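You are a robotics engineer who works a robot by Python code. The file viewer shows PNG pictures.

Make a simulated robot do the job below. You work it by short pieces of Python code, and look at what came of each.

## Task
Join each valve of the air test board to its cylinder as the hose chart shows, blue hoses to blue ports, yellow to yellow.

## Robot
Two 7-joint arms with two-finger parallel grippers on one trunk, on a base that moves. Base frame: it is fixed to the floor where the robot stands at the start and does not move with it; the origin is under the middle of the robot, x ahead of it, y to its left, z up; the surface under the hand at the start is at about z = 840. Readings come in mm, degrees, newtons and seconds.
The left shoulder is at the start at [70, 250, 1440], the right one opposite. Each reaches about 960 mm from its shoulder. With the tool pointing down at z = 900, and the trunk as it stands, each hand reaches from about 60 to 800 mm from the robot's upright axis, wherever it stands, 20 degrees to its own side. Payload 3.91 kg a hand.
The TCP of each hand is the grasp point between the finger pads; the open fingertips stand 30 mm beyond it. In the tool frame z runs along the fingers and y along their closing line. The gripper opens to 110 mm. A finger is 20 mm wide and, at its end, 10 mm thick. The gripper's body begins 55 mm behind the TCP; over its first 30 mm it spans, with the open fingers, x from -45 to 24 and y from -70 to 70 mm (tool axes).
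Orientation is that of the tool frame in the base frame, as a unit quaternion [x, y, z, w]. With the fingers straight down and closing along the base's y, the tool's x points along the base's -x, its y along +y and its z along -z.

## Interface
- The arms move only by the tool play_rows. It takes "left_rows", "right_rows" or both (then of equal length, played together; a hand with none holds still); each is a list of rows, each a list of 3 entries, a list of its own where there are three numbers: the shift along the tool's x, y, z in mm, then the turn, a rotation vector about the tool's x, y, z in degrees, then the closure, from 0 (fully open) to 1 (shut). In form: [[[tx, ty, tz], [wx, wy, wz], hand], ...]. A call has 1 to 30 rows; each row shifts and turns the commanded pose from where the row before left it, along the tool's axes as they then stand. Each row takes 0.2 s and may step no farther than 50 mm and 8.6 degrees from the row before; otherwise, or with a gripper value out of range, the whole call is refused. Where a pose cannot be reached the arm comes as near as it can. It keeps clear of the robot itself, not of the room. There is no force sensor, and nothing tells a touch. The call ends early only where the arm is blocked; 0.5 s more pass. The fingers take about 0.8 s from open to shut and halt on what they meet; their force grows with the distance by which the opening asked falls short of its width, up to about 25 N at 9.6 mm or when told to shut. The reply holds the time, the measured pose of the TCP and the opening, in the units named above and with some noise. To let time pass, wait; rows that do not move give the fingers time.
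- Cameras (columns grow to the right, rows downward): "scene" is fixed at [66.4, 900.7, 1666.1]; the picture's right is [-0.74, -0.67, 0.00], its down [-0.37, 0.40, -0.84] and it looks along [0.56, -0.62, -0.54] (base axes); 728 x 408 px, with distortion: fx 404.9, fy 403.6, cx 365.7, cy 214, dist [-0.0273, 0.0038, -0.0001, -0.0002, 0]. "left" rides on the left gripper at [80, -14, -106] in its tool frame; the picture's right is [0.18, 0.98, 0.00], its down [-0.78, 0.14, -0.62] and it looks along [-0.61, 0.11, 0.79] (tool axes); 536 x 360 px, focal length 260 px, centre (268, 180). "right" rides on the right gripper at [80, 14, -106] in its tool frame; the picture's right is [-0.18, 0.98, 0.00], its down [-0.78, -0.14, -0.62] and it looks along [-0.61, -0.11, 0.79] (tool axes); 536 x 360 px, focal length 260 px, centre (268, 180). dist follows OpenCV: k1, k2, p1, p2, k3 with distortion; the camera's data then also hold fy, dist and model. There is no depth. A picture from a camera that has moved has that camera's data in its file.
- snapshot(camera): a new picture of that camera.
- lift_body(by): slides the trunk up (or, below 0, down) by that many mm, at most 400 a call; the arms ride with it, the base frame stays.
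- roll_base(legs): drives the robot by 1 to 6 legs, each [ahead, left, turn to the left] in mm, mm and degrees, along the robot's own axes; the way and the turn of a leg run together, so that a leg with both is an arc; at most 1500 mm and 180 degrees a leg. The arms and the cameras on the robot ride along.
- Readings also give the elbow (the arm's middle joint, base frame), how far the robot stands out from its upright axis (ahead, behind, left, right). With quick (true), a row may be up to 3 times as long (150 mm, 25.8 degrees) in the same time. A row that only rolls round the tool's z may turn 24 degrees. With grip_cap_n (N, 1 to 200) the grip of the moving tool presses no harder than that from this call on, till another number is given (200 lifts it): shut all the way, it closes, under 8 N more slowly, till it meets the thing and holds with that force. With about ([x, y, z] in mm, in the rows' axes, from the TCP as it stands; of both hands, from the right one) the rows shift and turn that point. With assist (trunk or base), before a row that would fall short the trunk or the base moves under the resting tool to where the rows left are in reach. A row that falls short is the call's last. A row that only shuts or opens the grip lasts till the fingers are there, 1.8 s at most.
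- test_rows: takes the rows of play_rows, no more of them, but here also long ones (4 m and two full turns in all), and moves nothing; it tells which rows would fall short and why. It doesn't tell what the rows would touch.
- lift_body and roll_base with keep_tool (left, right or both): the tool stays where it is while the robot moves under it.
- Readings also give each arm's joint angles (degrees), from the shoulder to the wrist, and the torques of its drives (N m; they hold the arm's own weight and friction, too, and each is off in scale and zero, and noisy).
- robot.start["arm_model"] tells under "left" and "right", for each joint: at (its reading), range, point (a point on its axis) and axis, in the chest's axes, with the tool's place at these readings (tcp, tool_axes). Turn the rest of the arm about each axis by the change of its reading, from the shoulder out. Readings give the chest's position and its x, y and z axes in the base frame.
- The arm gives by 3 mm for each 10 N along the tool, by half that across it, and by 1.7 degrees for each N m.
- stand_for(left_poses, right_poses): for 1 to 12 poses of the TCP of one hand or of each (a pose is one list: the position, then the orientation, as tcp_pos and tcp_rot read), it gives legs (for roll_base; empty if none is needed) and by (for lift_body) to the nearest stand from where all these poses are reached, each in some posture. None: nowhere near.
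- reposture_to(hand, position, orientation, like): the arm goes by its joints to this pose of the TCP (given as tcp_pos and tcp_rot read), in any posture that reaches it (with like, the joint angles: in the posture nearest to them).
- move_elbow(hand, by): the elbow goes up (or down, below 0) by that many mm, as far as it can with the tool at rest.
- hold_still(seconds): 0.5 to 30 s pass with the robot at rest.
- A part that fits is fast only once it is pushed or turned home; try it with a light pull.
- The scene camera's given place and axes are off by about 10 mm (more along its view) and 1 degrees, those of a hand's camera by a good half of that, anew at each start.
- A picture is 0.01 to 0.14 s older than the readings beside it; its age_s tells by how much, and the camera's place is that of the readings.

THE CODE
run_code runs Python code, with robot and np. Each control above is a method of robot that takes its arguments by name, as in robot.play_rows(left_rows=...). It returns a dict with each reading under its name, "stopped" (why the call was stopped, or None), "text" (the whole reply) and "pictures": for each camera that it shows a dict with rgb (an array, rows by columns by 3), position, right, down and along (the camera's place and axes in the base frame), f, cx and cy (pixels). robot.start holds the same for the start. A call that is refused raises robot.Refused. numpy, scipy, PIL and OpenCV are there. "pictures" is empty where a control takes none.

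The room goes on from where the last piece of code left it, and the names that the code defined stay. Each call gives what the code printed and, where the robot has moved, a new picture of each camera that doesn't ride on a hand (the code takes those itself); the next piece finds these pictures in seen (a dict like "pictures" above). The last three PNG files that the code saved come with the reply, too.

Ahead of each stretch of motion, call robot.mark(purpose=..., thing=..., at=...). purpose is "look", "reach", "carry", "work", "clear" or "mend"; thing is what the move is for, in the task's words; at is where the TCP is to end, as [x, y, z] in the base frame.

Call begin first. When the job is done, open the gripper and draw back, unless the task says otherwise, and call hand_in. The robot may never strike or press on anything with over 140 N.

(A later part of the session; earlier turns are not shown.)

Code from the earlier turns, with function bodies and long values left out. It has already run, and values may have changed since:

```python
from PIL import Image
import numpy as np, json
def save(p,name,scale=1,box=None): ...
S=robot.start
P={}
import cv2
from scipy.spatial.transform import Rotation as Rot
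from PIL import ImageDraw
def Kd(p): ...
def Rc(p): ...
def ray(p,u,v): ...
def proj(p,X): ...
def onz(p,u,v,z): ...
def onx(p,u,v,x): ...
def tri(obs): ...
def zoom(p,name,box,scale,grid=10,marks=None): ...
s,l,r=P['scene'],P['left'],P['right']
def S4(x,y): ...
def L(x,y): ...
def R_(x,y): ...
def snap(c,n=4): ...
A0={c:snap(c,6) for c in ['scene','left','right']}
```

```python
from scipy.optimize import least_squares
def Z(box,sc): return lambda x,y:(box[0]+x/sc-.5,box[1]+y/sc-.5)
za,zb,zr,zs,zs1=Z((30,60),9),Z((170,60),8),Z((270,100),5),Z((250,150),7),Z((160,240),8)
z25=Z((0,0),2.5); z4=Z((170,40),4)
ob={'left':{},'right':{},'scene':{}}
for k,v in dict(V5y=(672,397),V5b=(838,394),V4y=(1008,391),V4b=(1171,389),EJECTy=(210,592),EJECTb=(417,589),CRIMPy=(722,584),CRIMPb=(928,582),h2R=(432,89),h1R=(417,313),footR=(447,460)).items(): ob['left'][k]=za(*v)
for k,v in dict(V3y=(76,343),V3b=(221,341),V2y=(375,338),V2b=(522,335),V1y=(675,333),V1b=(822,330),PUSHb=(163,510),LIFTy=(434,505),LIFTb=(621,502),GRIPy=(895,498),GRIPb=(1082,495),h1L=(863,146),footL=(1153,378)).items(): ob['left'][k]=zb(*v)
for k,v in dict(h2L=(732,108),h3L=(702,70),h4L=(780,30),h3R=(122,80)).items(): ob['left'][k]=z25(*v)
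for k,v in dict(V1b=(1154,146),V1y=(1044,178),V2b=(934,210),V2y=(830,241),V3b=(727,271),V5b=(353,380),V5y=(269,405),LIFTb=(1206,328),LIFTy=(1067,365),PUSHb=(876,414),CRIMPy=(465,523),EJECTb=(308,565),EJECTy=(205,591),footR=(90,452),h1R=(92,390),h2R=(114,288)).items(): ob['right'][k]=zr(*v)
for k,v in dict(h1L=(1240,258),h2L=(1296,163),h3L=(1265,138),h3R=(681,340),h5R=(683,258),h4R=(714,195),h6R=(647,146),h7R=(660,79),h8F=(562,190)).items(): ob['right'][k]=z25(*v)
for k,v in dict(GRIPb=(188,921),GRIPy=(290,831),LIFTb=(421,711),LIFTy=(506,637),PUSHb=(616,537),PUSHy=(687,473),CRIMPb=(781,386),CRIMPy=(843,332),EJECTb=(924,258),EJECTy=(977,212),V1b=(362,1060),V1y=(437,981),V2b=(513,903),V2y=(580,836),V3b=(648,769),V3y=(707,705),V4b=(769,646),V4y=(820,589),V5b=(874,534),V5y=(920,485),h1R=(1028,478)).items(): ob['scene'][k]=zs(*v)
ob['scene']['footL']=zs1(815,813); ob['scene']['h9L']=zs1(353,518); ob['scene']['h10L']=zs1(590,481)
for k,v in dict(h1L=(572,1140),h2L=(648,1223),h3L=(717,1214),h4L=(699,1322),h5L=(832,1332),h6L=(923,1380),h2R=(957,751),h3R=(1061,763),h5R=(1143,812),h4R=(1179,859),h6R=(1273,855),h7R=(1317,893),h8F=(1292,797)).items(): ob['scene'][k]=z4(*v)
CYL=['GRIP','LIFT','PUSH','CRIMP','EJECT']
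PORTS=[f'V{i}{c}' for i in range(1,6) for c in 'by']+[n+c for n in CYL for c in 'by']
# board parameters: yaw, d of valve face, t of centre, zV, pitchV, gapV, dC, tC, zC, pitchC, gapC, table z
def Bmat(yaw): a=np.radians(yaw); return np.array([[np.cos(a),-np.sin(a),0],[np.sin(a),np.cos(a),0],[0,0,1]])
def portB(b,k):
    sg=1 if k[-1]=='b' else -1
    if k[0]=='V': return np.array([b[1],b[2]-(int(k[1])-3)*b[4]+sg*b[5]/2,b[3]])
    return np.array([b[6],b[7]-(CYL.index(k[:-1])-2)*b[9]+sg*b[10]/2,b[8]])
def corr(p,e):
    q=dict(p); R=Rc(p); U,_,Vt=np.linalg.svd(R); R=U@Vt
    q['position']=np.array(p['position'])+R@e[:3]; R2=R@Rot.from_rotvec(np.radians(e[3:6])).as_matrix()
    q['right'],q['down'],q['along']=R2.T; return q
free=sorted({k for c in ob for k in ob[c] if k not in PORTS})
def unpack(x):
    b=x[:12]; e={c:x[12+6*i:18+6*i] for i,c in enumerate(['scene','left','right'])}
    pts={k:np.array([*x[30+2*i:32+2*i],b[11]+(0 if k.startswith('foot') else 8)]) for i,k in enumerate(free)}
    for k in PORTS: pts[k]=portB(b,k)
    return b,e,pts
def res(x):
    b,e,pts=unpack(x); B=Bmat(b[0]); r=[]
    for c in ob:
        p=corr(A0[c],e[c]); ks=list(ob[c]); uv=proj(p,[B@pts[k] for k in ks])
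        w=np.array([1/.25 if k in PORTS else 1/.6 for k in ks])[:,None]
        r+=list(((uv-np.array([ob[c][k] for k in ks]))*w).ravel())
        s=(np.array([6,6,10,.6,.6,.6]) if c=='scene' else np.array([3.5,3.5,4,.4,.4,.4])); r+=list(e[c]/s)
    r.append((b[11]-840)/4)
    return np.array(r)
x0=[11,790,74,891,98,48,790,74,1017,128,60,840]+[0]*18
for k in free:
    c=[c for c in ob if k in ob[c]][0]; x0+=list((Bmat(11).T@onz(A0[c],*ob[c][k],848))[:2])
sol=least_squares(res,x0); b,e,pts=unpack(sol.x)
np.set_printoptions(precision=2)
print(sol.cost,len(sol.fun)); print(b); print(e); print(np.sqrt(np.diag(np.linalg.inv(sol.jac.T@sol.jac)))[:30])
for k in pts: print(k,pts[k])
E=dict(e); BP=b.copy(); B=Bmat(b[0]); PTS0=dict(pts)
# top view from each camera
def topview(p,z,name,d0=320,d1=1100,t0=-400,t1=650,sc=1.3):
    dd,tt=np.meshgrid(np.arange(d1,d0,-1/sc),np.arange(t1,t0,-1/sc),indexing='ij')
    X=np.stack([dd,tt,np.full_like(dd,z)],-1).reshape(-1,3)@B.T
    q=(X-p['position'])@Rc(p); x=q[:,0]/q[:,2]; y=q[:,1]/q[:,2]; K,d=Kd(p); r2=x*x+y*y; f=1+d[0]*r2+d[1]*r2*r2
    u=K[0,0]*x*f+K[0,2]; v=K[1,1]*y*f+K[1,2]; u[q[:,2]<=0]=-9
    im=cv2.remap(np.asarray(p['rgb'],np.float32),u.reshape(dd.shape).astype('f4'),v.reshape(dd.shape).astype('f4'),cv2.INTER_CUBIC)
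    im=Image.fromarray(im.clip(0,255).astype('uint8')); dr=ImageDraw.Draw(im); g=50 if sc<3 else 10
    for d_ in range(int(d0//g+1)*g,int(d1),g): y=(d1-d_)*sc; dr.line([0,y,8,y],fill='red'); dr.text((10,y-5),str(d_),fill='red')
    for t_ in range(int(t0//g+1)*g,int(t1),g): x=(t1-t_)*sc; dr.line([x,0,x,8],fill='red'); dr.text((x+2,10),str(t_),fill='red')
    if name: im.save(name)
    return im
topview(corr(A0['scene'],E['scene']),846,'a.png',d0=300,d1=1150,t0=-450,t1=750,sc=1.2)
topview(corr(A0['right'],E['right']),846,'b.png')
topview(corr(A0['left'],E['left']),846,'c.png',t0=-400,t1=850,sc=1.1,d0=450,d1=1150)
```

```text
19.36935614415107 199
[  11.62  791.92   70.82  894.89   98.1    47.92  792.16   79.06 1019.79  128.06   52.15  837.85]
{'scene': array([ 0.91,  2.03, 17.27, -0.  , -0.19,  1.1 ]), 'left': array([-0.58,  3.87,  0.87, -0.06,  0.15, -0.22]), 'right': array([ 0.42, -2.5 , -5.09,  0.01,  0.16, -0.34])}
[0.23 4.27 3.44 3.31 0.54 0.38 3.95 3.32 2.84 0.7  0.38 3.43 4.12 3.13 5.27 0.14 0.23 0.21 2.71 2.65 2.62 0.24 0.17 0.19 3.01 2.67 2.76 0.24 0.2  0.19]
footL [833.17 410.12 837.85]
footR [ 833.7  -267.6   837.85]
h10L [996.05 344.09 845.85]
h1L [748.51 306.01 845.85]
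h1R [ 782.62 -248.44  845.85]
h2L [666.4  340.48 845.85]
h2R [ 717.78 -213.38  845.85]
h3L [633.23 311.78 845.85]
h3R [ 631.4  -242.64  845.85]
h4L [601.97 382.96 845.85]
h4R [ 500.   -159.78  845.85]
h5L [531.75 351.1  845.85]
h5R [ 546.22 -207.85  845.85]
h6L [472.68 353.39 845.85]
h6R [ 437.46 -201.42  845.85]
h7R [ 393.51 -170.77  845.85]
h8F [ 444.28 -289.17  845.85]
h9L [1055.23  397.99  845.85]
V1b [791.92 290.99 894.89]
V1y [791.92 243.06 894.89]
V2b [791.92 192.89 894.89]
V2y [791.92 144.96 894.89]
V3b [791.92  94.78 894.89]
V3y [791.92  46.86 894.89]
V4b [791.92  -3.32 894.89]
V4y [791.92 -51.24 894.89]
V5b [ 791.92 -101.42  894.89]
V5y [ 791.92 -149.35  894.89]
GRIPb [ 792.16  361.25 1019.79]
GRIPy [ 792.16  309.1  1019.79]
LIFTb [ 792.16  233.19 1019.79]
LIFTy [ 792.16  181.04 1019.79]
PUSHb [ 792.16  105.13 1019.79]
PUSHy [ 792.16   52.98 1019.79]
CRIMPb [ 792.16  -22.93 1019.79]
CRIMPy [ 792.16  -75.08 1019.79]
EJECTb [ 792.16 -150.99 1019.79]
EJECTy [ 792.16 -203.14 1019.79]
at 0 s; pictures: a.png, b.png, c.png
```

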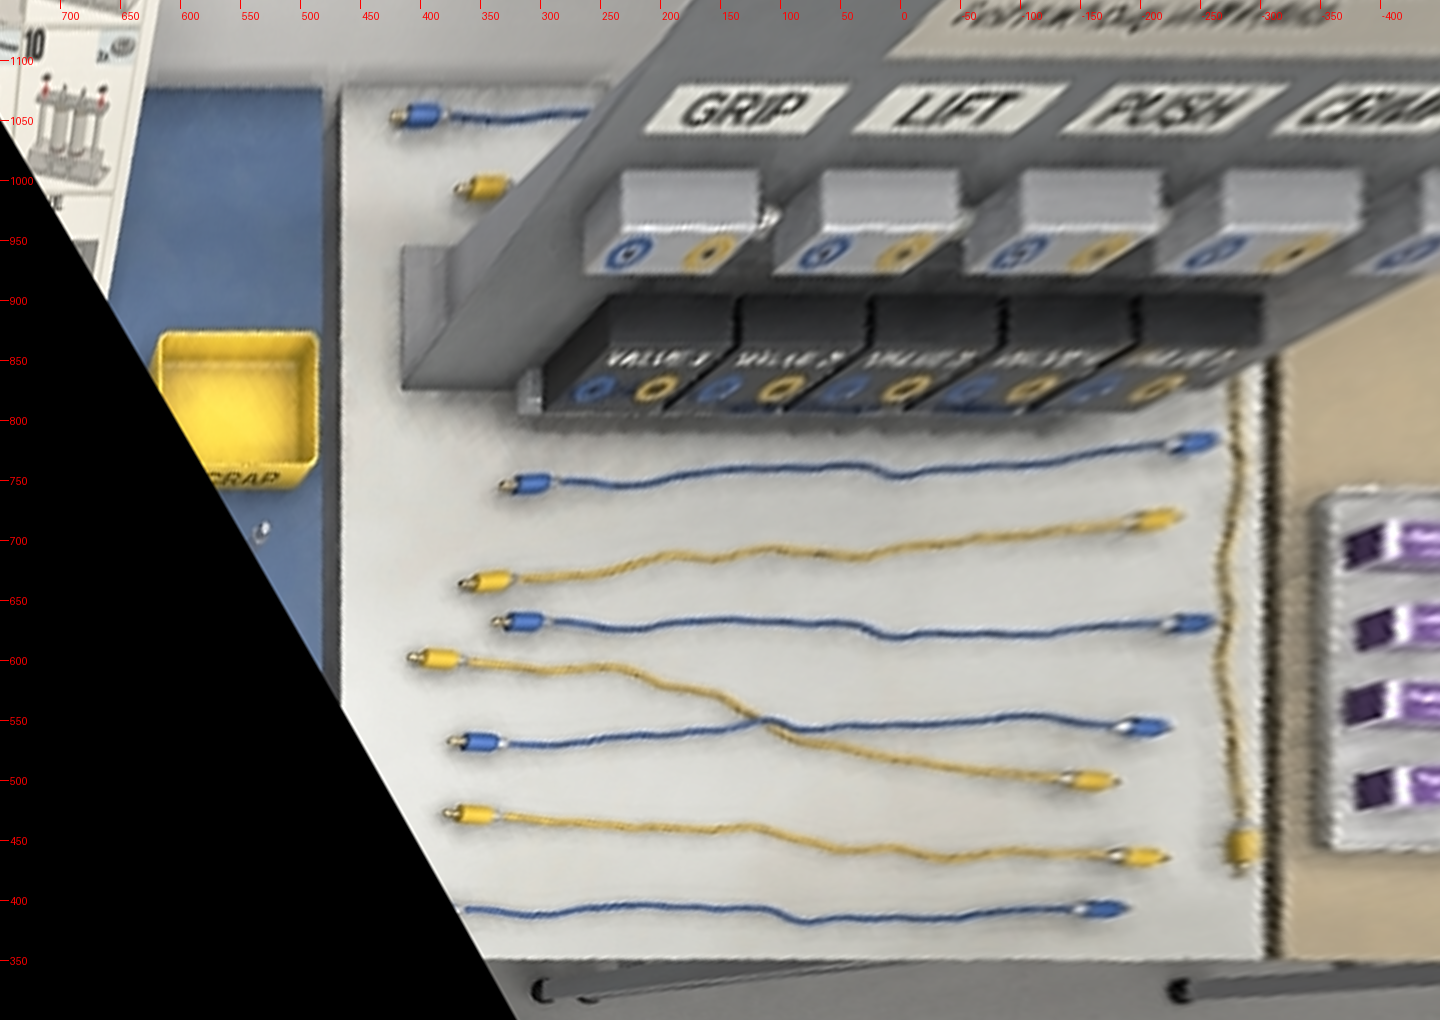

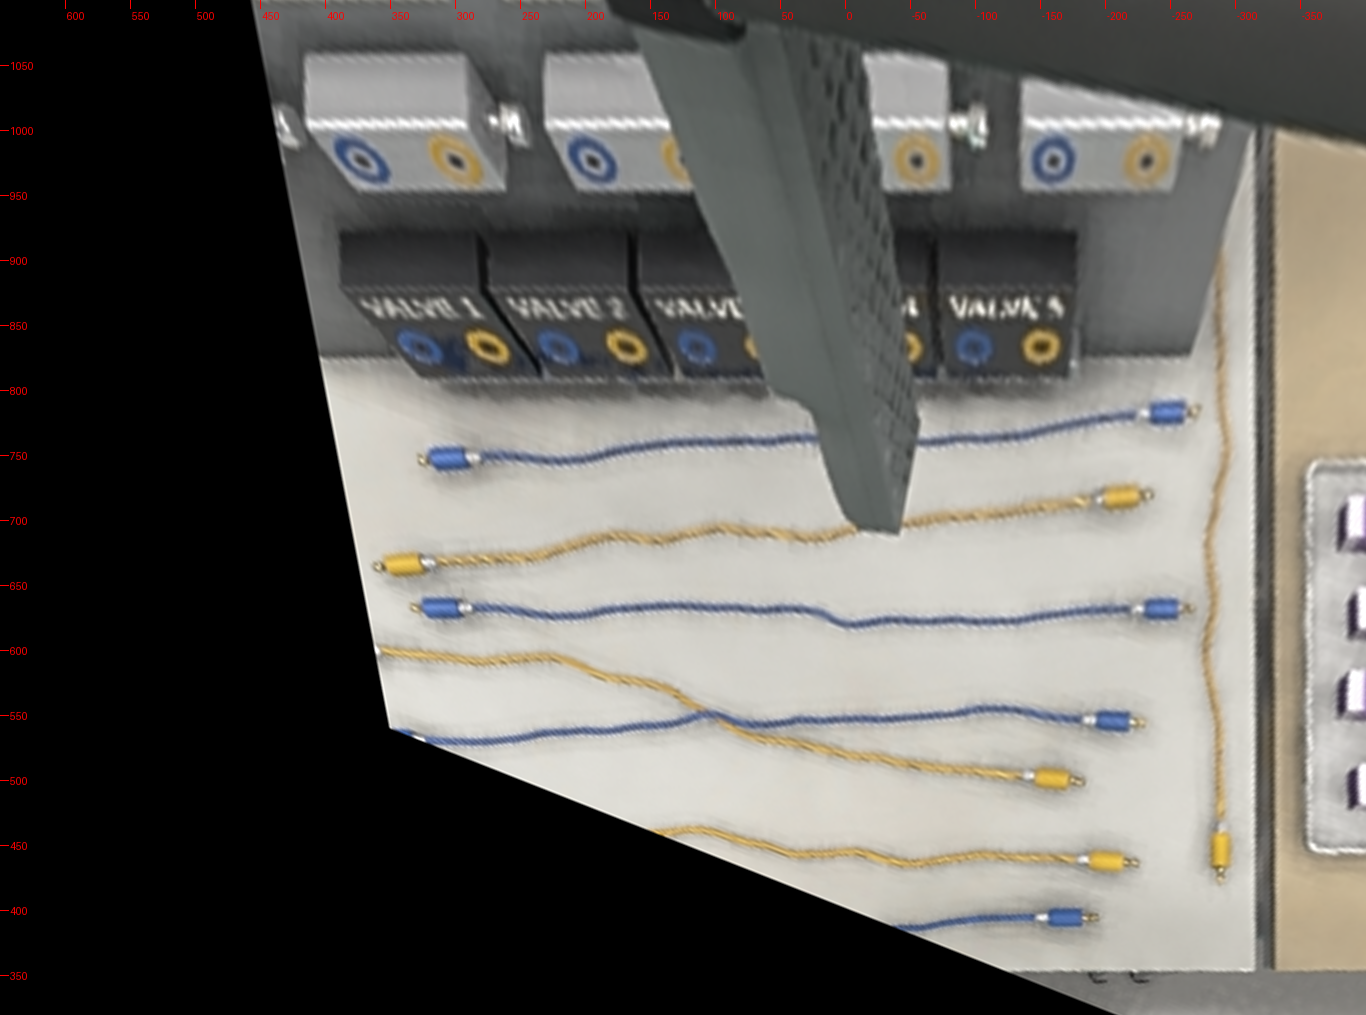

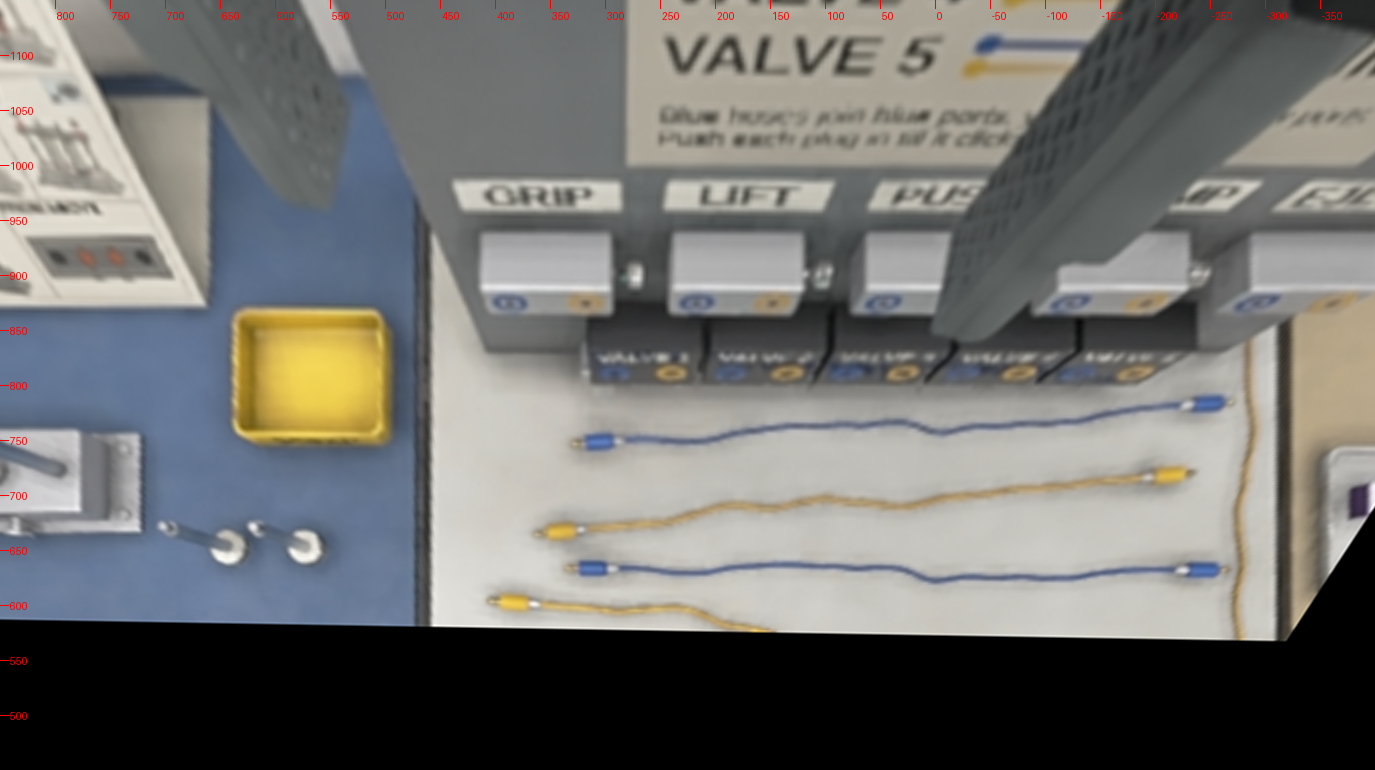

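```python
AM=S['arm_model']
ST=dict(S)
def chest(st=None):
    st=st or ST; return np.array(st['chest position'],float),np.array(st['chest axes'],float).T
def fk(h,q,ch=None):
    m=AM[h]; c,C=ch if ch is not None else chest()
    R=np.eye(3); t=np.zeros(3); pts=[]
    for i in range(7):
        p=np.array(m['point'][i]); a=np.array(m['axis'][i]); a=a/np.linalg.norm(a)
        pts.append(R@p+t)
        Ri=Rot.from_rotvec(a*np.radians(q[i]-m['at'][i])).as_matrix()
        t=R@(p-Ri@p)+t; R=R@Ri
    pos=R@np.array(m['tcp'])+t; Rt=R@np.array(m['tool_axes']).T
    return C@pos+c, C@Rt, np.array(pts)@C.T+c
def ik(h,pos,R,q0,ch=None,wq=0.02,qpref=None):
    rg=np.array(AM[h]['range']); qpref=np.array(q0 if qpref is None else qpref,float)
    def f(q):
        p,Rt,_=fk(h,q,ch); return np.r_[p-pos,np.degrees(Rot.from_matrix(R.T@Rt).as_rotvec())*3,(q-qpref)*wq]
    s=least_squares(f,np.clip(q0,rg[:,0]+2.1,rg[:,1]-2.1),bounds=(rg[:,0]+2,rg[:,1]-2)); return s.x,np.linalg.norm(s.fun[:6])
def toolR(yaw,alpha,roll=0):
    # plug direction yaw (board frame, deg; 0 = into the board), fingers alpha below the level, camera on top; roll about the plug axis
    a=np.radians(alpha); z=np.array([np.cos(a),0,-np.sin(a)]); x=np.array([np.sin(a),0,np.cos(a)]); y=np.cross(z,x)
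    return Bmat(yaw)@Rot.from_euler('x',roll,degrees=True).as_matrix()@np.array([x,y,z]).T
for h in ['left','right']:
    p,R,pts_=fk(h,S[h+'_joint angles']); print(p,S[h+'_tcp_pos']); print(pts_)
GP=np.array([0,0,27.])
def PoseB(pt,yaw,al,roll=0):
    R=toolR(yaw,al,roll); return B@(np.array(pt,float)-R@GP), B@R
rng=np.random.default_rng(0)
for drop in [0,150]:
  c,C=chest(); ch=(c-[0,0,drop],C)
  for h,seq in dict(left=[([748,306,846],90),([776,361,1020],0),([776,193,895],0),([390,380,846],90)],right=[([718,-213,846],-90),([776,-203,1020],0),([776,193,895],0),([393,-170,846],-90)]).items():
    for pt,yaw in seq:
        out=[]
        for k in range(6):
            rg=np.array(AM[h]['range']); q0=rng.uniform(rg[:,0],rg[:,1]); pref=q0.copy(); pref[:4]=[40,40,-30 if h=='right' else 30,80]
            q,err=ik(h,*PoseB(pt,yaw,40),q0,ch,qpref=pref)
            if err<1: out.append((np.round(q),np.round(B.T@fk(h,q,ch)[2][3])))
        print(drop,h,pt,yaw)
        for o in out[:3]: print('    ',*o)
print(B.T@onz(corr(A0['scene'],E['scene']),550,392,300),B.T@onz(corr(A0['scene'],E['scene']),550,392,0))
sc=corr(A0['scene'],E['scene'])
def ond(p,u,v,d):
    o,r=ray(p,u,v); o=B.T@o; r=B.T@r; return o+r*(d-o[0])/r[0]
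print(ond(sc,*z4(158,333),833.5),ond(sc,*z4(874,45),833.5))
save(A0['scene'],'a.png',2)
```

```text
[ 544.06  399.51 1450.24] [548.3, 400.8, 1447.6]
[[  71.7   173.6  1440.19]
 [  71.7   249.2  1440.22]
 [ 106.8   342.68 1506.7 ]
 [ 207.37  553.98 1661.84]
 [ 320.72  514.31 1662.33]
 [ 543.39  399.35 1640.25]
 [ 543.6   399.34 1585.25]]
[ 414.18  -78.89 1365.97] [416.7, -75.9, 1364.1]
[[  71.7  -175.2  1440.24]
 [  71.7  -250.8  1440.22]
 [ 177.8  -305.11 1426.66]
 [ 434.61 -415.96 1403.18]
 [ 441.48 -307.36 1453.83]
 [ 413.84  -79.09 1555.98]
 [ 413.99  -78.99 1500.97]]
0 left [748, 306, 846] 90
0 left [776, 361, 1020] 0
     [  79.  -14.  119.   89.  162.   55. -105.] [ 480.   75. 1357.]
     [  39.   63.  -63.   89.   20.  -36. -112.] [ 318.  546. 1295.]
0 left [776, 193, 895] 0
     [ 25. -20.  43.  75.  -5. -37. 144.] [ 265.   74. 1101.]
     [  19.   26.  -29.   75.   -3.  -42. -132.] [ 289.  365. 1103.]
0 left [390, 380, 846] 90
     [  19.   50.  -75.   99. -160.  107.  162.] [ 273.  501. 1188.]
     [-10. -21.  28.  99. 116.  70.  86.] [  44.  108. 1066.]
0 right [718, -213, 846] -90
0 right [776, -203, 1020] 0
     [  61.   18.  -86.   69. -161.   45.   67.] [ 333. -429. 1257.]
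     [ 29. -21.   4.  69. -13. -49. 170.] [ 243. -161. 1123.]
0 right [776, 193, 895] 0
0 right [393, -170, 846] -90
     [ -3. -21. -24.  73. 112.  96. 108.] [  49. -113. 1069.]
     [ -3. -21. -24.  73. 112.  96. 108.] [  49. -112. 1069.]
     [  53.   -0. -119.   73.   50. -107.   -7.] [ 332. -304. 1193.]
150 left [748, 306, 846] 90
     [  53.   27.  -63.   54. -162.  107.  123.] [ 444.  331. 1077.]
     [ 54. -21.  67.  54.  70.  68.  88.] [ 402.   43. 1075.]
     [ 84. -14. 141.  54. -10.  52. 120.] [ 484.   70. 1236.]
150 left [776, 361, 1020] 0
     [  25.   60.  -23.  101. -145.   58.   39.] [ 291.  544. 1110.]
     [ 84. -21. 102. 101. -30. -66.  93.] [ 465.   31. 1246.]
150 left [776, 193, 895] 0
     [ 26. -21.  34.  94. -12. -58. 154.] [271.  63. 959.]
     [ 26. -21.  34.  94. -12. -58. 154.] [271.  63. 959.]
150 left [390, 380, 846] 90
     [  53.   62. -104.  122.   42. -113.   -5.] [ 347.  535. 1165.]
150 right [718, -213, 846] -90
150 right [776, -203, 1020] 0
     [  57.   17.  -58.   82. -158.   65.   44.] [ 322. -425. 1086.]
     [  58.   18.  -61.   82. -157.   64.   46.] [ 325. -431. 1096.]
150 right [776, 193, 895] 0
150 right [393, -170, 846] -90
     [  -4.  -21.  -31.   96.  -72. -110.  -90.] [  44. -109.  920.]
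     [  72.    2. -120.   96.   69. -113.    3.] [ 392. -330. 1160.]
     [  72.    2. -120.   96.   69. -113.    3.] [ 392. -330. 1160.]
[ 129.65 -224.09  300.  ] [ 102.44 -463.41    0.  ]
[ 833.5   410.54 1411.4 ] [ 833.5  -266.1  1412.18]
at 0 s; pictures: a.png
```

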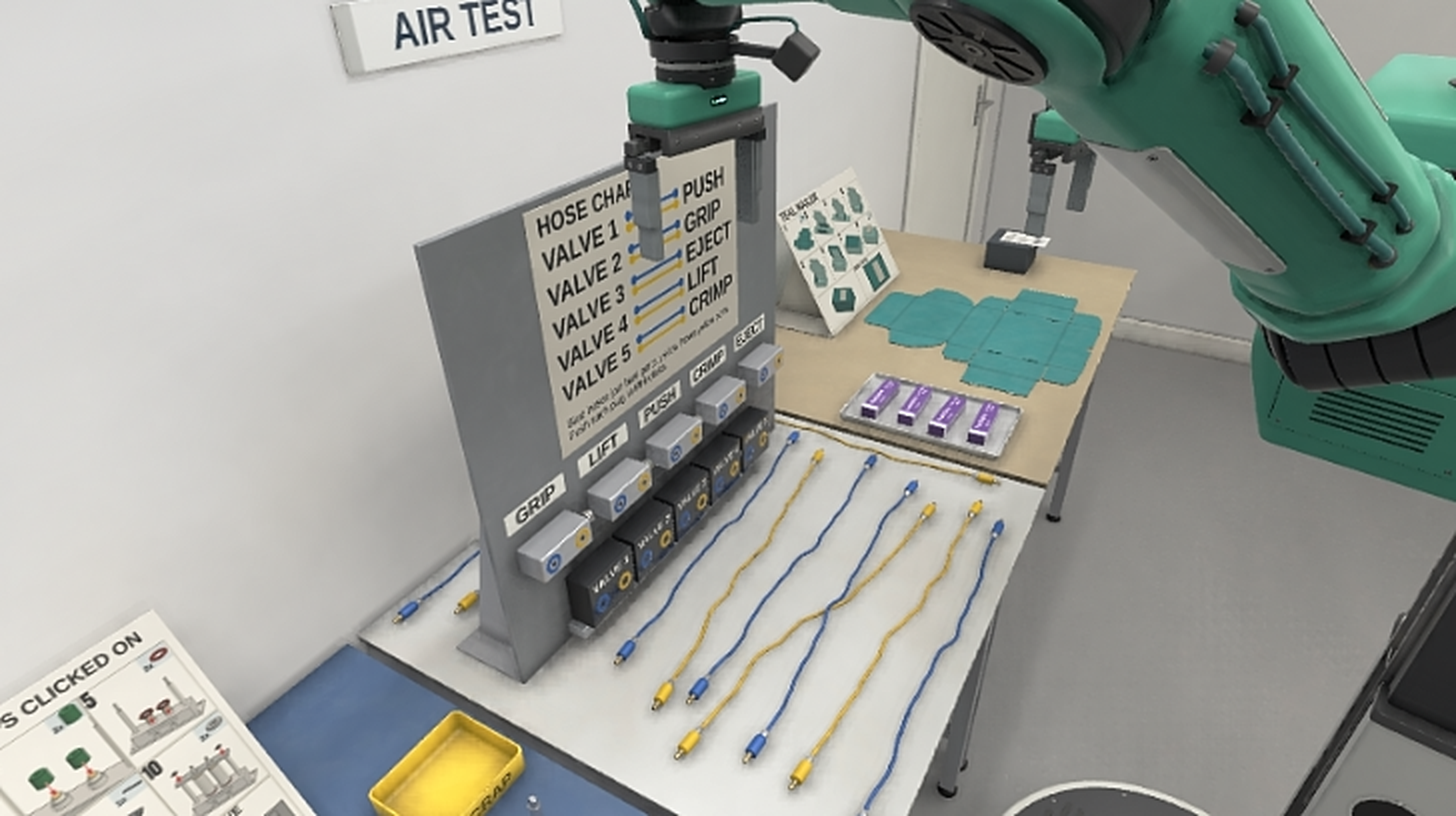

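```python
def rod(a,th):
    a=np.asarray(a,float); K=np.array([[0,-a[2],a[1]],[a[2],0,-a[0]],[-a[1],a[0],0]]); return np.eye(3)+np.sin(th)*K+(1-np.cos(th))*K@K
def zero_model(h):
    m=AM[h]; R=np.eye(3); t=np.zeros(3); pts=[];ax=[]
    for i in range(7):
        p=np.array(m['point'][i]); a=np.array(m['axis'][i]); a=a/np.linalg.norm(a)
        pts.append(R@p+t); ax.append(R@a)
        Ri=rod(a,np.radians(-m['at'][i])); t=R@(p-Ri@p)+t; R=R@Ri
    return np.array(pts),np.array(ax),R@np.array(m['tcp'])+t,R@np.array(m['tool_axes']).T
for h in ['left','right']:
    for x in zero_model(h): print(x)
```

```text
[[  64.9   173.      0.7 ]
 [  64.89  248.6     0.8 ]
 [  65.34  248.74 -119.16]
 [  86.26  249.1  -399.14]
 [  66.66  249.16 -517.62]
 [  67.56  249.41 -769.18]
 [  67.8   249.45 -824.18]]
[[ 0. -1. -0.]
 [ 1.  0.  0.]
 [-0. -0.  1.]
 [ 0. -1. -0.]
 [-0. -0.  1.]
 [ 0. -1. -0.]
 [-0. -0.  1.]]
[  68.25  249.68 -959.19]
[[-1. -0.  0.]
 [-0.  1.  0.]
 [-0.  0. -1.]]
[[  64.9  -175.8     0.4 ]
 [  64.88 -251.4     0.32]
 [  65.34 -251.32 -119.64]
 [  86.39 -251.02 -399.55]
 [  66.78 -250.84 -517.96]
 [  67.63 -250.62 -769.57]
 [  67.78 -250.49 -824.57]]
[[ 0. -1. -0.]
 [-1.  0. -0.]
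 [ 0.  0. -1.]
 [-0. -1. -0.]
 [ 0.  0. -1.]
 [-0. -1. -0.]
 [ 0.  0. -1.]]
[  68.25 -250.34 -959.57]
[[-1. -0.  0.]
 [-0.  1.  0.]
 [-0.  0. -1.]]
at 0 s; pictures: none, as the robot has not moved
```

```python
RG=np.array(AM['left']['range'],float)
T0=np.diag([-1.,1,-1])
def Ry(a): c,s=np.cos(a),np.sin(a); return np.array([[c,0,s],[0,1,0],[-s,0,c]])
def wrap(a): return (a+180)%360-180
PSI=np.radians(np.arange(-180,180,4))
def aik(h,pos,R,psi=PSI):
    # pos,R in chest axes. returns q[npsi,2(wrist),7], elbow[npsi,3]; psi=0 elbow down, + outward
    sg=1 if h=='left' else -1; Sh=np.array([65,250*sg,0.]); W=pos-190*R[:,2]; v=W-Sh; D=np.linalg.norm(v)
    l1,l2=np.hypot(400,20),np.hypot(370,20); c=(D*D-l1*l1-l2*l2)/(2*l1*l2)
    if abs(c)>1: return None,None
    q4=np.arccos(c)+np.arctan(20/400)+np.arctan(20/370)
    R4=Ry(-q4); e0=np.array([20,0,-400.]); w0=e0+R4@np.array([-20,0,-370.]); u0=w0/np.linalg.norm(w0); n0=e0-u0*(e0@u0); n0/=np.linalg.norm(n0)
    u=v/D; dn=np.array([0,0,-1.]); dn=dn-u*(dn@u); dn/=np.linalg.norm(dn); ot=np.cross(u,dn)*sg
    n=np.cos(psi)[:,None]*dn+np.sin(psi)[:,None]*ot
    F=np.stack([np.broadcast_to(u,n.shape),n,np.cross(u,n)],-1); R3=F@np.stack([u0,n0,np.cross(u0,n0)],-1).T
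    a=Rot.from_matrix(R3).as_euler('YXZ',degrees=True); q123=np.stack([-a[:,0],a[:,1]*sg,a[:,2]*sg],-1)
    Rw=np.swapaxes(R3@R4,1,2)@(R@T0.T)
    w=Rot.from_matrix(Rw).as_euler('ZYZ',degrees=True)
    w1=np.stack([w[:,0]*sg,-w[:,1],w[:,2]*sg],-1); w2=np.stack([wrap(w[:,0]+180)*sg,w[:,1],wrap(w[:,2]+180)*sg],-1)
    q=np.zeros((len(psi),2,7)); q[:,:,:3]=q123[:,None]; q[:,:,3]=np.degrees(q4); q[:,0,4:]=w1; q[:,1,4:]=w2
    return q,Sh+R3@e0
def margin(q): return np.minimum(q-RG[:,0],RG[:,1]-q).min(-1)
def inchest(stand,pt,R):
    C=Bmat(stand[3]); return C.T@(np.array(pt)-np.array(stand[:3])),C.T@R
def PB(pt,yaw,al,roll=0,optB=False):
    R=toolR(yaw,al,roll)
    if optB: R=R@np.diag([-1.,-1,1])
    return np.array(pt,float)-R@GP,R
import warnings; warnings.filterwarnings('ignore')
c,C=chest(); q,el=aik('right',C.T@(np.array(S['right_tcp_pos'])-c),C.T@Rot.from_quat(S['right_tcp_rot']).as_matrix())
i=np.argmin(np.abs(q-S['right_joint angles']).sum(-1).min(1)); print(np.degrees(PSI[i]),q[i],S['right_joint angles'])
def show(stand,h,pt,yaw,al,optB=False,psis=(0,20,40,60,80,100,120)):
    q,el=aik(h,*inchest(stand,*PB(pt,yaw,al,0,optB)),np.radians(psis))
    print(h,pt,yaw,al)
    if q is None: print('   far'); return
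    for i,p in enumerate(psis): print('  ',p,np.round(q[i,0]),np.round(q[i,1,4:]),np.round(margin(q[i])))
stand=(60,70,1300,0)
for pt,yaw in [([748,306,846],90),([390,380,846],90),([776,361,1020],0),([776,291,895],0),([776,95,895],0),([776,-23,1020],0)]: show(stand,'left',pt,yaw,45)
```

```text
72.0 [[  83.71   27.06  -63.41  123.     98.54 -112.94   96.36]
 [  83.71   27.06  -63.41  123.    -81.46  112.94  -83.64]] [82.7, 26.9, -62.2, 123.6, -81.7, 113.9, -83.1]
left [748, 306, 846] 90 45
   0 [  39.  -10.  -12.   51.  -44. -102.  -80.] [136. 102. 100.] [13. 13.]
   20 [  42.   -2.  -29.   51.  -24. -107.  -73.] [156. 107. 107.] [8. 8.]
   40 [  48.    5.  -48.   51.   -4. -109.  -64.] [176. 109. 116.] [  6. -12.]
   60 [  55.    9.  -67.   51.   17. -108.  -54.] [-163.  108.  126.] [7. 1.]
   80 [  63.   11.  -87.   51.   37. -104.  -46.] [-143.  104.  134.] [11. 11.]
   100 [  71.   10. -106.   51.   56.  -97.  -40.] [-124.   97.  140.] [18. 18.]
   120 [  79.    6. -126.   51.   75.  -89.  -36.] [-105.   89.  144.] [21. 21.]
left [390, 380, 846] 90 45
   0 [ -13.    5.  -19.  122.  -48. -116.  -89.] [132. 116.  91.] [-1. -1.]
   20 [  -6.   20.  -31.  122.  -30. -127.  -73.] [150. 127. 107.] [-12. -12.]
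   40 [   6.   33.  -48.  122.   -7. -133.  -50.] [173. 133. 130.] [-18. -18.]
   60 [  24.   42.  -70.  122.   18. -132.  -26.] [-162.  132.  154.] [-17. -17.]
   80 [  47.   44.  -96.  122.   39. -123.   -6.] [-141.  123.  174.] [-8. -8.]
   100 [  68.   38. -121.  122.   54. -110.    8.] [-126.  110. -172.] [ 5. -0.]
   120 [  83.   27. -140.  122.   65.  -94.   17.] [-115.   94. -163.] [7. 7.]
left [776, 361, 1020] 0 45
   0 [ 27.   2.   4. 102.   3. -85. 176.] [-177.   85.   -4.] [ -4. -13.]
   20 [  28.   17.   -9.  102.   13.  -82. -168.] [-167.   82.   12.] [ 4. -3.]
   40 [  33.   31.  -25.  102.   23.  -77. -152.] [-157.   77.   28.] [20.  7.]
   60 [  43.   44.  -44.  102.   30.  -70. -137.] [-150.   70.   43.] [35. 14.]
   80 [  62.   52.  -72.  102.   36.  -61. -122.] [-144.   61.   58.] [42. 20.]
   100 [  87.   52. -104.  102.   39.  -51. -107.] [-141.   51.   73.] [42. 23.]
   120 [ 106.   45. -133.  102.   39.  -41.  -90.] [-141.   41.   90.] [14. 14.]
left [776, 291, 895] 0 45
   0 [  19.   -1.   -3.   93.   -3.  -67. -177.] [177.  67.   3.] [ -5. -13.]
   20 [  21.   13.  -18.   93.    4.  -67. -160.] [-176.   67.   20.] [ 12. -12.]
   40 [  28.   25.  -34.   93.   11.  -65. -144.] [-169.   65.   36.] [28. -5.]
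   60 [  39.   35.  -54.   93.   17.  -61. -128.] [-163.   61.   52.] [44.  1.]
   80 [  55.   41.  -79.   93.   21.  -56. -111.] [-159.   56.   69.] [51.  5.]
   100 [  74.   40. -105.   93.   24.  -51.  -94.] [-156.   51.   86.] [42.  8.]
   120 [  89.   34. -129.   93.   25.  -44.  -75.] [-155.   44.  105.] [18.  9.]
left [776, 95, 895] 0 45
   0 [  23.  -10.  -22.   84.  -18.  -68. -155.] [162.  68.  25.] [13.  2.]
   20 [  30.    1.  -37.   84.   -9.  -71. -141.] [171.  71.  39.] [24. -7.]
   40 [  39.   10.  -53.   84.    1.  -72. -126.] [-179.   72.   54.] [ 33. -15.]
   60 [  50.   16.  -71.   84.   11.  -70. -112.] [-169.   70.   68.] [39. -5.]
   80 [ 64.  18. -91.  84.  20. -67. -98.] [-160.   67.   82.] [41.  4.]
   100 [  77.   16. -110.   84.   28.  -61.  -84.] [-152.   61.   96.] [37. 12.]
   120 [  88.    9. -128.   84.   36.  -54.  -70.] [-144.   54.  110.] [19. 19.]
left [776, -23, 1020] 0 45
   0 [  35.  -21.  -28.   80.  -24.  -81. -150.] [156.  81.  30.] [2. 2.]
   20 [  42.  -11.  -42.   80.  -10.  -85. -137.] [170.  85.  43.] [12. -6.]
   40 [  51.   -3.  -56.   80.    3.  -86. -124.] [-177.   86.   56.] [ 20. -13.]
   60 [  62.    2.  -72.   80.   17.  -83. -111.] [-163.   83.   69.] [25.  1.]
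   80 [ 75.   4. -88.  80.  30. -78. -99.] [-150.   78.   81.] [27. 14.]
   100 [  87.    3. -105.   80.   42.  -70.  -88.] [-138.   70.   92.] [26. 26.]
   120 [  98.   -2. -121.   80.   53.  -60.  -78.] [-127.   60.  102.] [21. 21.]
at 0 s; pictures: none, as the robot has not moved
```

```python
def best(stand,h,pose,psis=np.arange(30,101,10)):
    q,el=aik(h,*inchest(stand,*pose),np.radians(psis))
    if q is None: return -50,None,None
    m=np.minimum(margin(q[:,0]),np.minimum(q[:,0,3]-15,np.abs(q[:,0,5])-5)); i=np.argmax(m); return m[i],psis[i],q[i,0]
def plist(al):
    L_=[([748,306,846],70),([666,340,846],93),([602,383,846],90),([472,353,846],88),([390,385,846],90)]+[([776,t,z],0) for t,z in [(361,1020),(291,895),(95,895),(-101,895),(-75,1020)]]
    R__=[([782,-248,846],-45),([718,-213,846],-85),([631,-243,846],-90),([437,-201,846],-90),([393,-171,846],-90)]+[([776,t,z],0) for t,z in [(-203,1020),(-149,895),(193,895),(105,1020)]]
    return [('left',PB(p,y,al)) for p,y in L_]+[('right',PB(p,y,al)) for p,y in R__]
import itertools
for al in [40,45,50,55]:
    PL=plist(al); out=[]
    for d0,t0,z0,yw in itertools.product([-50,0,50,100],[40,70,100],[1200,1250,1300,1350,1400,1440],[0]):
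        ms=[best((d0,t0,z0,yw),h,p)[0] for h,p in PL]; out.append((round(min(ms),1),(d0,t0,z0,yw),np.round(ms).astype(int)))
    out.sort(key=lambda x:-x[0]); print(al)
    for o in out[:4]: print('  ',*o)
    for z0 in [1200,1300]: print('  now',z0,np.round([best((7,0,z0,-11.6),h,p)[0] for h,p in PL]).astype(int))
```

```text
40
   11.2 (100, 40, 1440, 0) [31 20 18 13 11 44 39 41 13 24 43 25 18 14 14 44 44 11 31]
   8.8 (100, 70, 1400, 0) [26 16 13  9  9 40 45 40 11 20 42 21 15 10 12 40 45 19 36]
   8.6 (50, 40, 1400, 0) [31 20 17 11  9 44 39 40 12 22 43 25 17 10 11 49 43  9 29]
   7.9 (100, 70, 1440, 0) [30 20 17 13 12 44 42 37  8 19 45 25 19 13 14 44 42 16 35]
  now 1200 [ 16   4   3  -3  -5  40  43  46  39  40  30  12   5  -3  -3  47  39 -12   8]
  now 1300 [ 24  12  10   4   1  43  44  54  37  42  24 -50  14   4   4  46  36 -50   6]
45
   11.4 (100, 40, 1400, 0) [29 20 18 13 11 42 46 43 16 24 41 23 18 14 15 41 50 14 31]
   11.2 (100, 40, 1440, 0) [34 23 22 16 15 45 41 41 13 23 46 28 22 17 14 45 45 11 30]
   10.9 (100, 70, 1400, 0) [29 19 17 13 12 41 48 39 11 20 43 24 19 13 15 41 48 19 35]
   9.1 (50, 40, 1400, 0) [34 23 20 14 12 45 42 40 11 22 44 28 21 14 15 50 46  9 29]
  now 1200 [ 19   8   7   1  -1  42  44  47  39  41  30  15   9   1   1  46  38 -16   6]
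  now 1300 [ 27  15  14   8   5  44  45  55  36  42  24 -50  17   8   8  44  35 -50   5]
50
   13.7 (100, 40, 1400, 0) [33 23 22 17 15 43 47 43 16 24 43 26 22 18 16 42 51 14 31]
   12.0 (50, 40, 1350, 0) [32 21 20 15 13 48 46 42 14 22 43 25 20 14 15 48 52 12 29]
   12.0 (100, 70, 1350, 0) [27 18 17 13 12 39 50 41 13 20 43 23 18 13 15 39 50 21 36]
   11.3 (100, 40, 1350, 0) [28 19 18 13 11 40 50 45 18 25 41 22 18 14 16 39 50 16 32]
  now 1200 [ 22  12  11   6   4  38  46  48  39  41  30  16  12   5   5  44  37 -50   5]
  now 1300 [ 30  19  18  12  10  41  46  55  36  42  25   4  20  12  12  43  34 -50   4]
55
   15.2 (100, 40, 1350, 0) [31 23 22 18 15 42 51 45 17 24 42 26 22 18 18 41 52 16 31]
   13.3 (50, 40, 1300, 0) [31 21 20 16 13 44 49 43 15 22 43 24 20 15 15 48 54 13 29]
   13.1 (100, 40, 1400, 0) [36 27 26 21 19 45 47 43 15 23 46 30 26 21 17 44 53 13 31]
   12.6 (100, 70, 1350, 0) [31 22 21 18 16 41 51 41 13 20 43 26 22 17 18 41 51 20 36]
  now 1200 [ 25  15  15  10   7  34  46  47  38  41  30  19  15  10   9  42  36 -50   3]
  now 1300 [ 33  22  22  17  14  42  46  54  36  41  24  11  23  16  16  42  33 -50   2]
at 0 s; pictures: none, as the robot has not moved
```

```python
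CAMN={'left':dict(position=np.array([80,-14,-106.])),'right':dict(position=np.array([80,14,-106.]))}
for h in CAMN:
    Rt=Rot.from_quat(S[h+'_tcp_rot']).as_matrix(); p=A0[h]
    print(Rt.T@(p['position']-np.array(S[h+'_tcp_pos']))); 
    np.set_printoptions(precision=4); print((Rt.T@Rc(p)).T); np.set_printoptions(precision=2)
    pos=CAMN[h]['position']; al=-pos/np.linalg.norm(pos); rt=np.cross([0,0,1.],-al); rt/=np.linalg.norm(rt)
    CAMN[h].update(along=al,right=rt,down=np.cross(al,rt),f=259.7,cx=268.,cy=180.); print(CAMN[h])
    cs=[[x,y,30] for y in(-54.9,54.9) for x in (-10,10)]+[[10,y,z] for y in(-54.9,54.9) for z in (0,-30)]+[[10,y,30] for y in(-64.9,64.9)]
    uv=proj(corr(CAMN[h],E[h]),cs); print(uv)
    ims=[]
    for bx in [(110,100,220,230),(330,100,440,230)]:
        zoom(p,'t.png',bx,6.5,10,uv); ims.append(Image.open('t.png').copy())
    im=Image.new('RGB',(ims[0].width*2,ims[0].height)); im.paste(ims[0],(0,0)); im.paste(ims[1],(ims[0].width,0)); im.save(h+'.png')
```

```text
[  81.54  -14.96 -105.38]
[[ 0.1783  0.9839 -0.0047]
 [-0.7755  0.1376 -0.616 ]
 [-0.6055  0.1135  0.7877]]
{'position': array([  80.,  -14., -106.]), 'along': array([-0.6 ,  0.1 ,  0.79]), 'right': array([ 0.17,  0.99, -0.  ]), 'down': array([-0.78,  0.14, -0.61]), 'f': 259.7, 'cx': 268.0, 'cy': 180.0}
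[[175.83 143.18]
 [174.55 112.07]
 [349.   169.57]
 [361.09 142.84]
 [156.12 137.99]
 [128.64 176.62]
 [377.78 171.97]
 [401.78 213.83]
 [156.03 109.02]
 [376.69 145.42]]
[  78.52   13.59 -105.61]
[[-0.1783  0.984  -0.0008]
 [-0.7733 -0.1407 -0.6182]
 [-0.6084 -0.1097  0.786 ]]
{'position': array([  80.,   14., -106.]), 'along': array([-0.6 , -0.1 ,  0.79]), 'right': array([-0.17,  0.99,  0.  ]), 'down': array([-0.78, -0.14, -0.61]), 'f': 259.7, 'cx': 268.0, 'cy': 180.0}
[[188.55 178.96]
 [177.35 153.79]
 [355.77 155.94]
 [357.02 127.07]
 [161.65 183.54]
 [139.42 225.68]
 [373.63 154.44]
 [397.9  194.44]
 [162.21 156.04]
 [374.72 124.44]]
at 0 s; pictures: left.png, t.png, right.png
```

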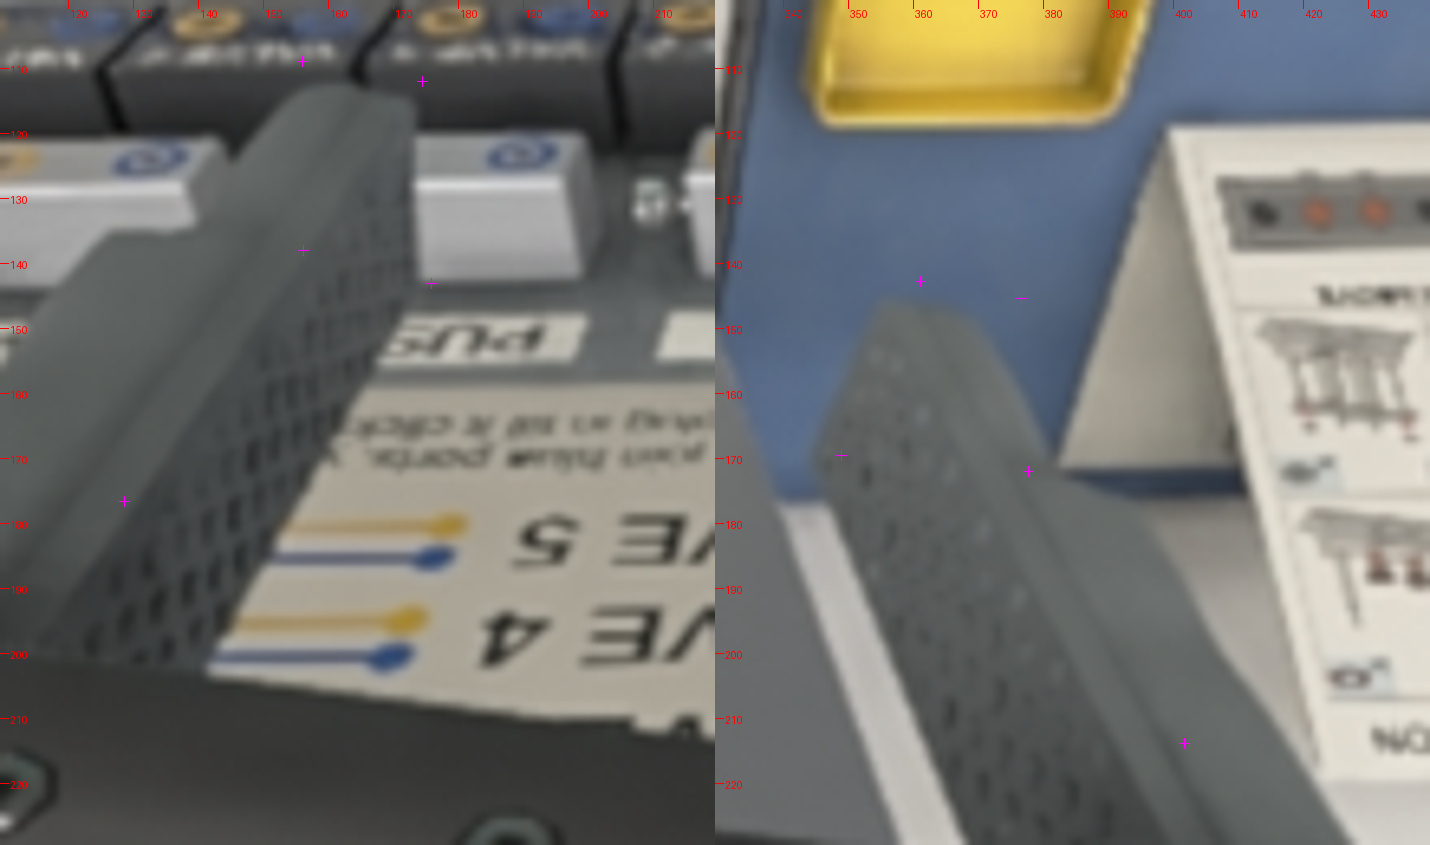

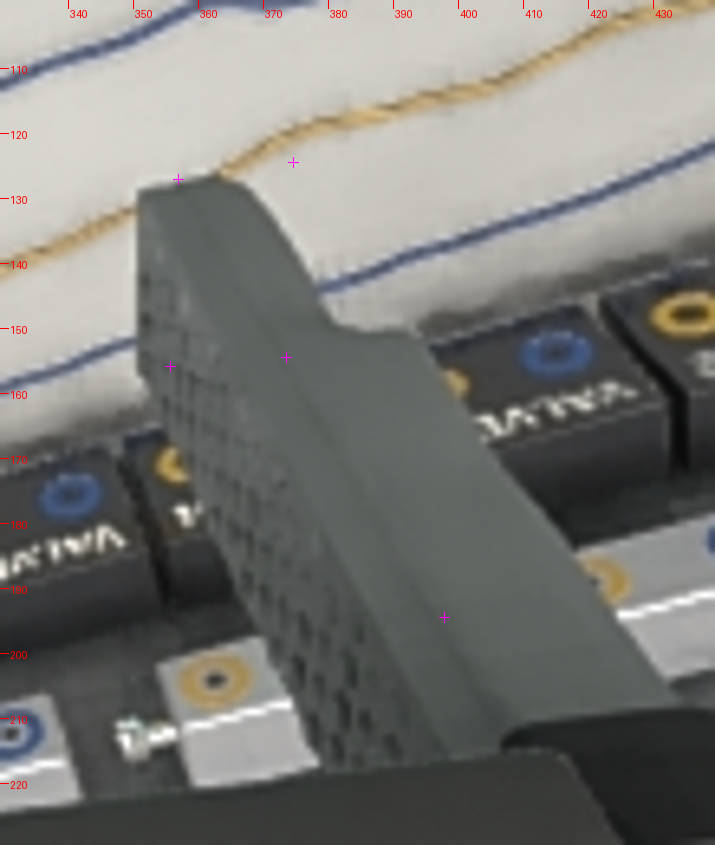

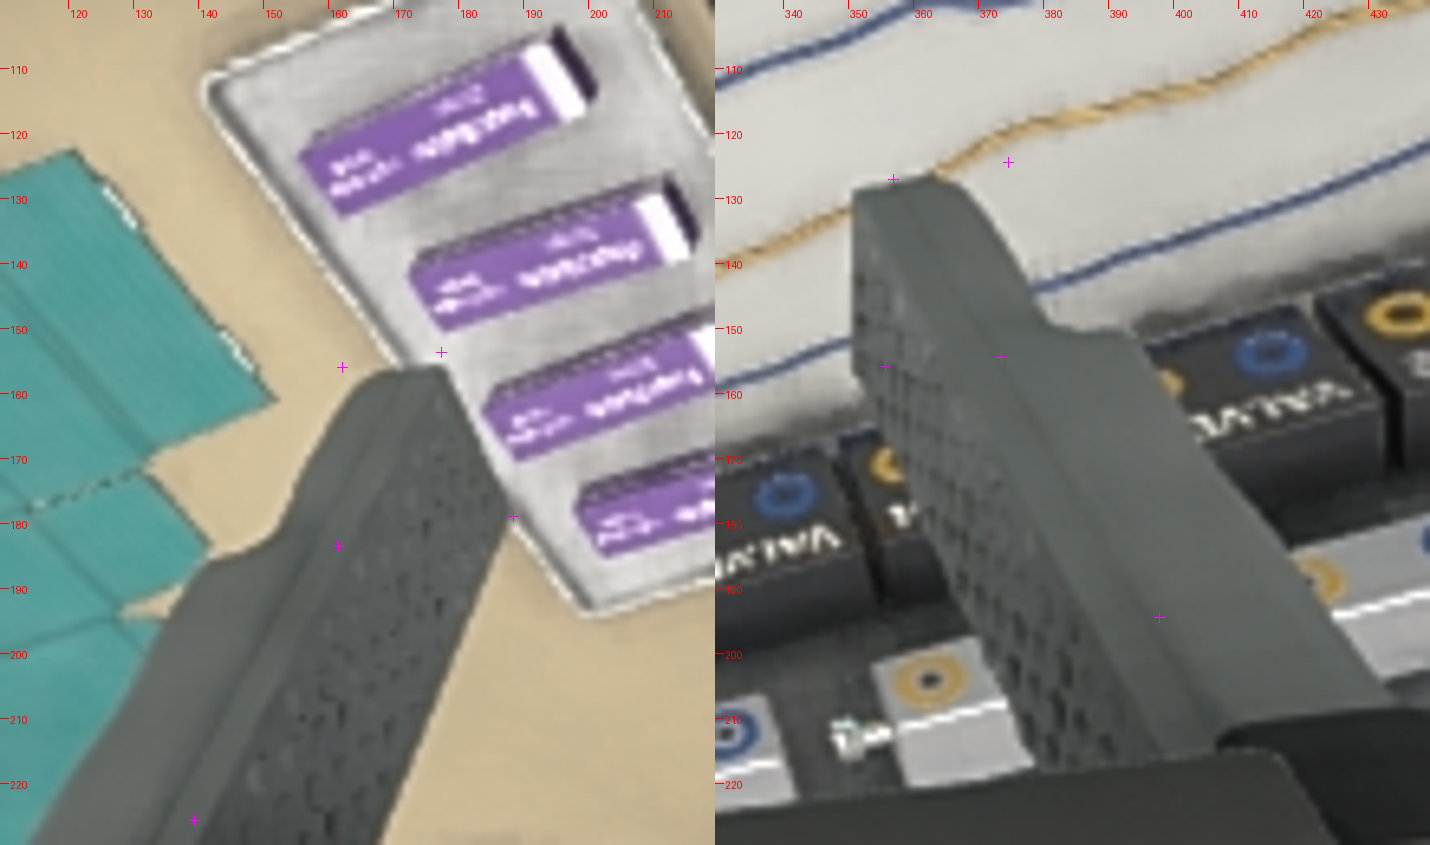

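```python
LOG=[]
def upd(r):
    for k,v in r.items():
        if k not in('pictures','text'): ST[k]=v
    LOG.append({k:v for k,v in r.items() if k!='pictures'})
    if r.get('stopped'): print('STOPPED',r['stopped'])
    return r
def meas(h,st=None):
    st=st or ST; return np.array(st[h+'_tcp_pos'],float),Rot.from_quat(st[h+'_tcp_rot']).as_matrix()
GP=np.array([0,0,30.])
def W(pose): return B@pose[0],B@pose[1]
robot.mark(purpose='reach',thing='blue hose next to the valves',at=list(map(float,B@[700,230,950])))
r=upd(robot.roll_base(legs=[[56,57,11.4]])); print(r['text'])
r=upd(robot.lift_body(by=-70)); print(r['text'])
A1={c:snap(c,2) for c in ['left','right']}
for h in A1:
    p,R=meas(h); np.set_printoptions(precision=4); print(R.T@(A1[h]['position']-p),(R.T@Rc(A1[h])).T); save(A1[h],h+'.png',2)
np.set_printoptions(precision=2)
```

```text
time_s: 1.8
left_tcp_pos: [505.1, 569.8, 1445.5]
left_tcp_rot: [-0.104, 0.995, -0.002, -0.001]
left_finger_gap: 109.8
left_joint angles: [-27.8, 128.8, 33.6, 98.5, 123.3, -84.8, 27.5]
left_joint torques: [15.72, 14.23, 8.32, -5.32, 0.15, -0.07, -0.15]
left_elbow: [134.8, 647.0, 1661.7]
right_tcp_pos: [476.4, 76.1, 1363.5]
right_tcp_rot: [-0.105, 0.995, -0.002, 0.0]
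right_finger_gap: 109.8
right_joint angles: [82.8, 26.9, -62.2, 123.7, -81.6, 114.0, -83.0]
right_joint torques: [20.1, 1.86, 9.85, -0.38, 0.1, -0.05, -0.34]
right_elbow: [560.5, -254.8, 1402.5]
trunk travel left (down, up): [-875.0, 65.0]
robot x, y, heading: [53.5, 61.2, 11.9]
stands out: [601.0, 290.0, 645.0, 491.0]
chest position: [57.3, 66.7, 1439.1]
chest axes: [[0.9782, 0.2074, -0.0042], [-0.2074, 0.9782, -0.0025], [0.0036, 0.0034, 1.0]]
time_s: 3.2
left_tcp_pos: [504.2, 567.4, 1376.0]
left_tcp_rot: [-0.103, 0.995, -0.001, -0.001]
left_finger_gap: 109.8
left_joint angles: [-27.9, 128.8, 33.6, 98.4, 123.2, -84.7, 27.4]
left_joint torques: [15.41, 12.56, 7.28, -5.43, -0.07, 0.05, -0.15]
left_elbow: [138.7, 647.3, 1592.4]
right_tcp_pos: [474.9, 73.3, 1294.9]
right_tcp_rot: [-0.104, 0.995, -0.001, -0.001]
right_finger_gap: 109.8
right_joint angles: [82.8, 26.8, -62.2, 123.6, -81.6, 114.0, -83.0]
right_joint torques: [19.54, 1.97, 9.43, -0.58, -0.05, -0.17, -0.32]
right_elbow: [559.1, -251.3, 1334.1]
trunk travel left (down, up): [-805.0, 135.0]
robot x, y, heading: [53.4, 60.8, 11.8]
stands out: [600.0, 290.0, 643.0, 492.0]
chest position: [55.9, 62.9, 1370.0]
chest axes: [[0.9784, 0.2069, -0.0034], [-0.2069, 0.9784, -0.0009], [0.0031, 0.0016, 1.0]]
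[  81.7221  -15.1176 -107.8941] [[ 0.1814  0.9834  0.0004]
 [-0.7742  0.1431 -0.6165]
 [-0.6064  0.1115  0.7874]]
[  79.0772   14.1245 -105.9519] [[-0.179   0.9839  0.0012]
 [-0.7765 -0.1406 -0.6142]
 [-0.6041 -0.1109  0.7892]]
at 3 s; pictures: scene, left.png, right.png
```

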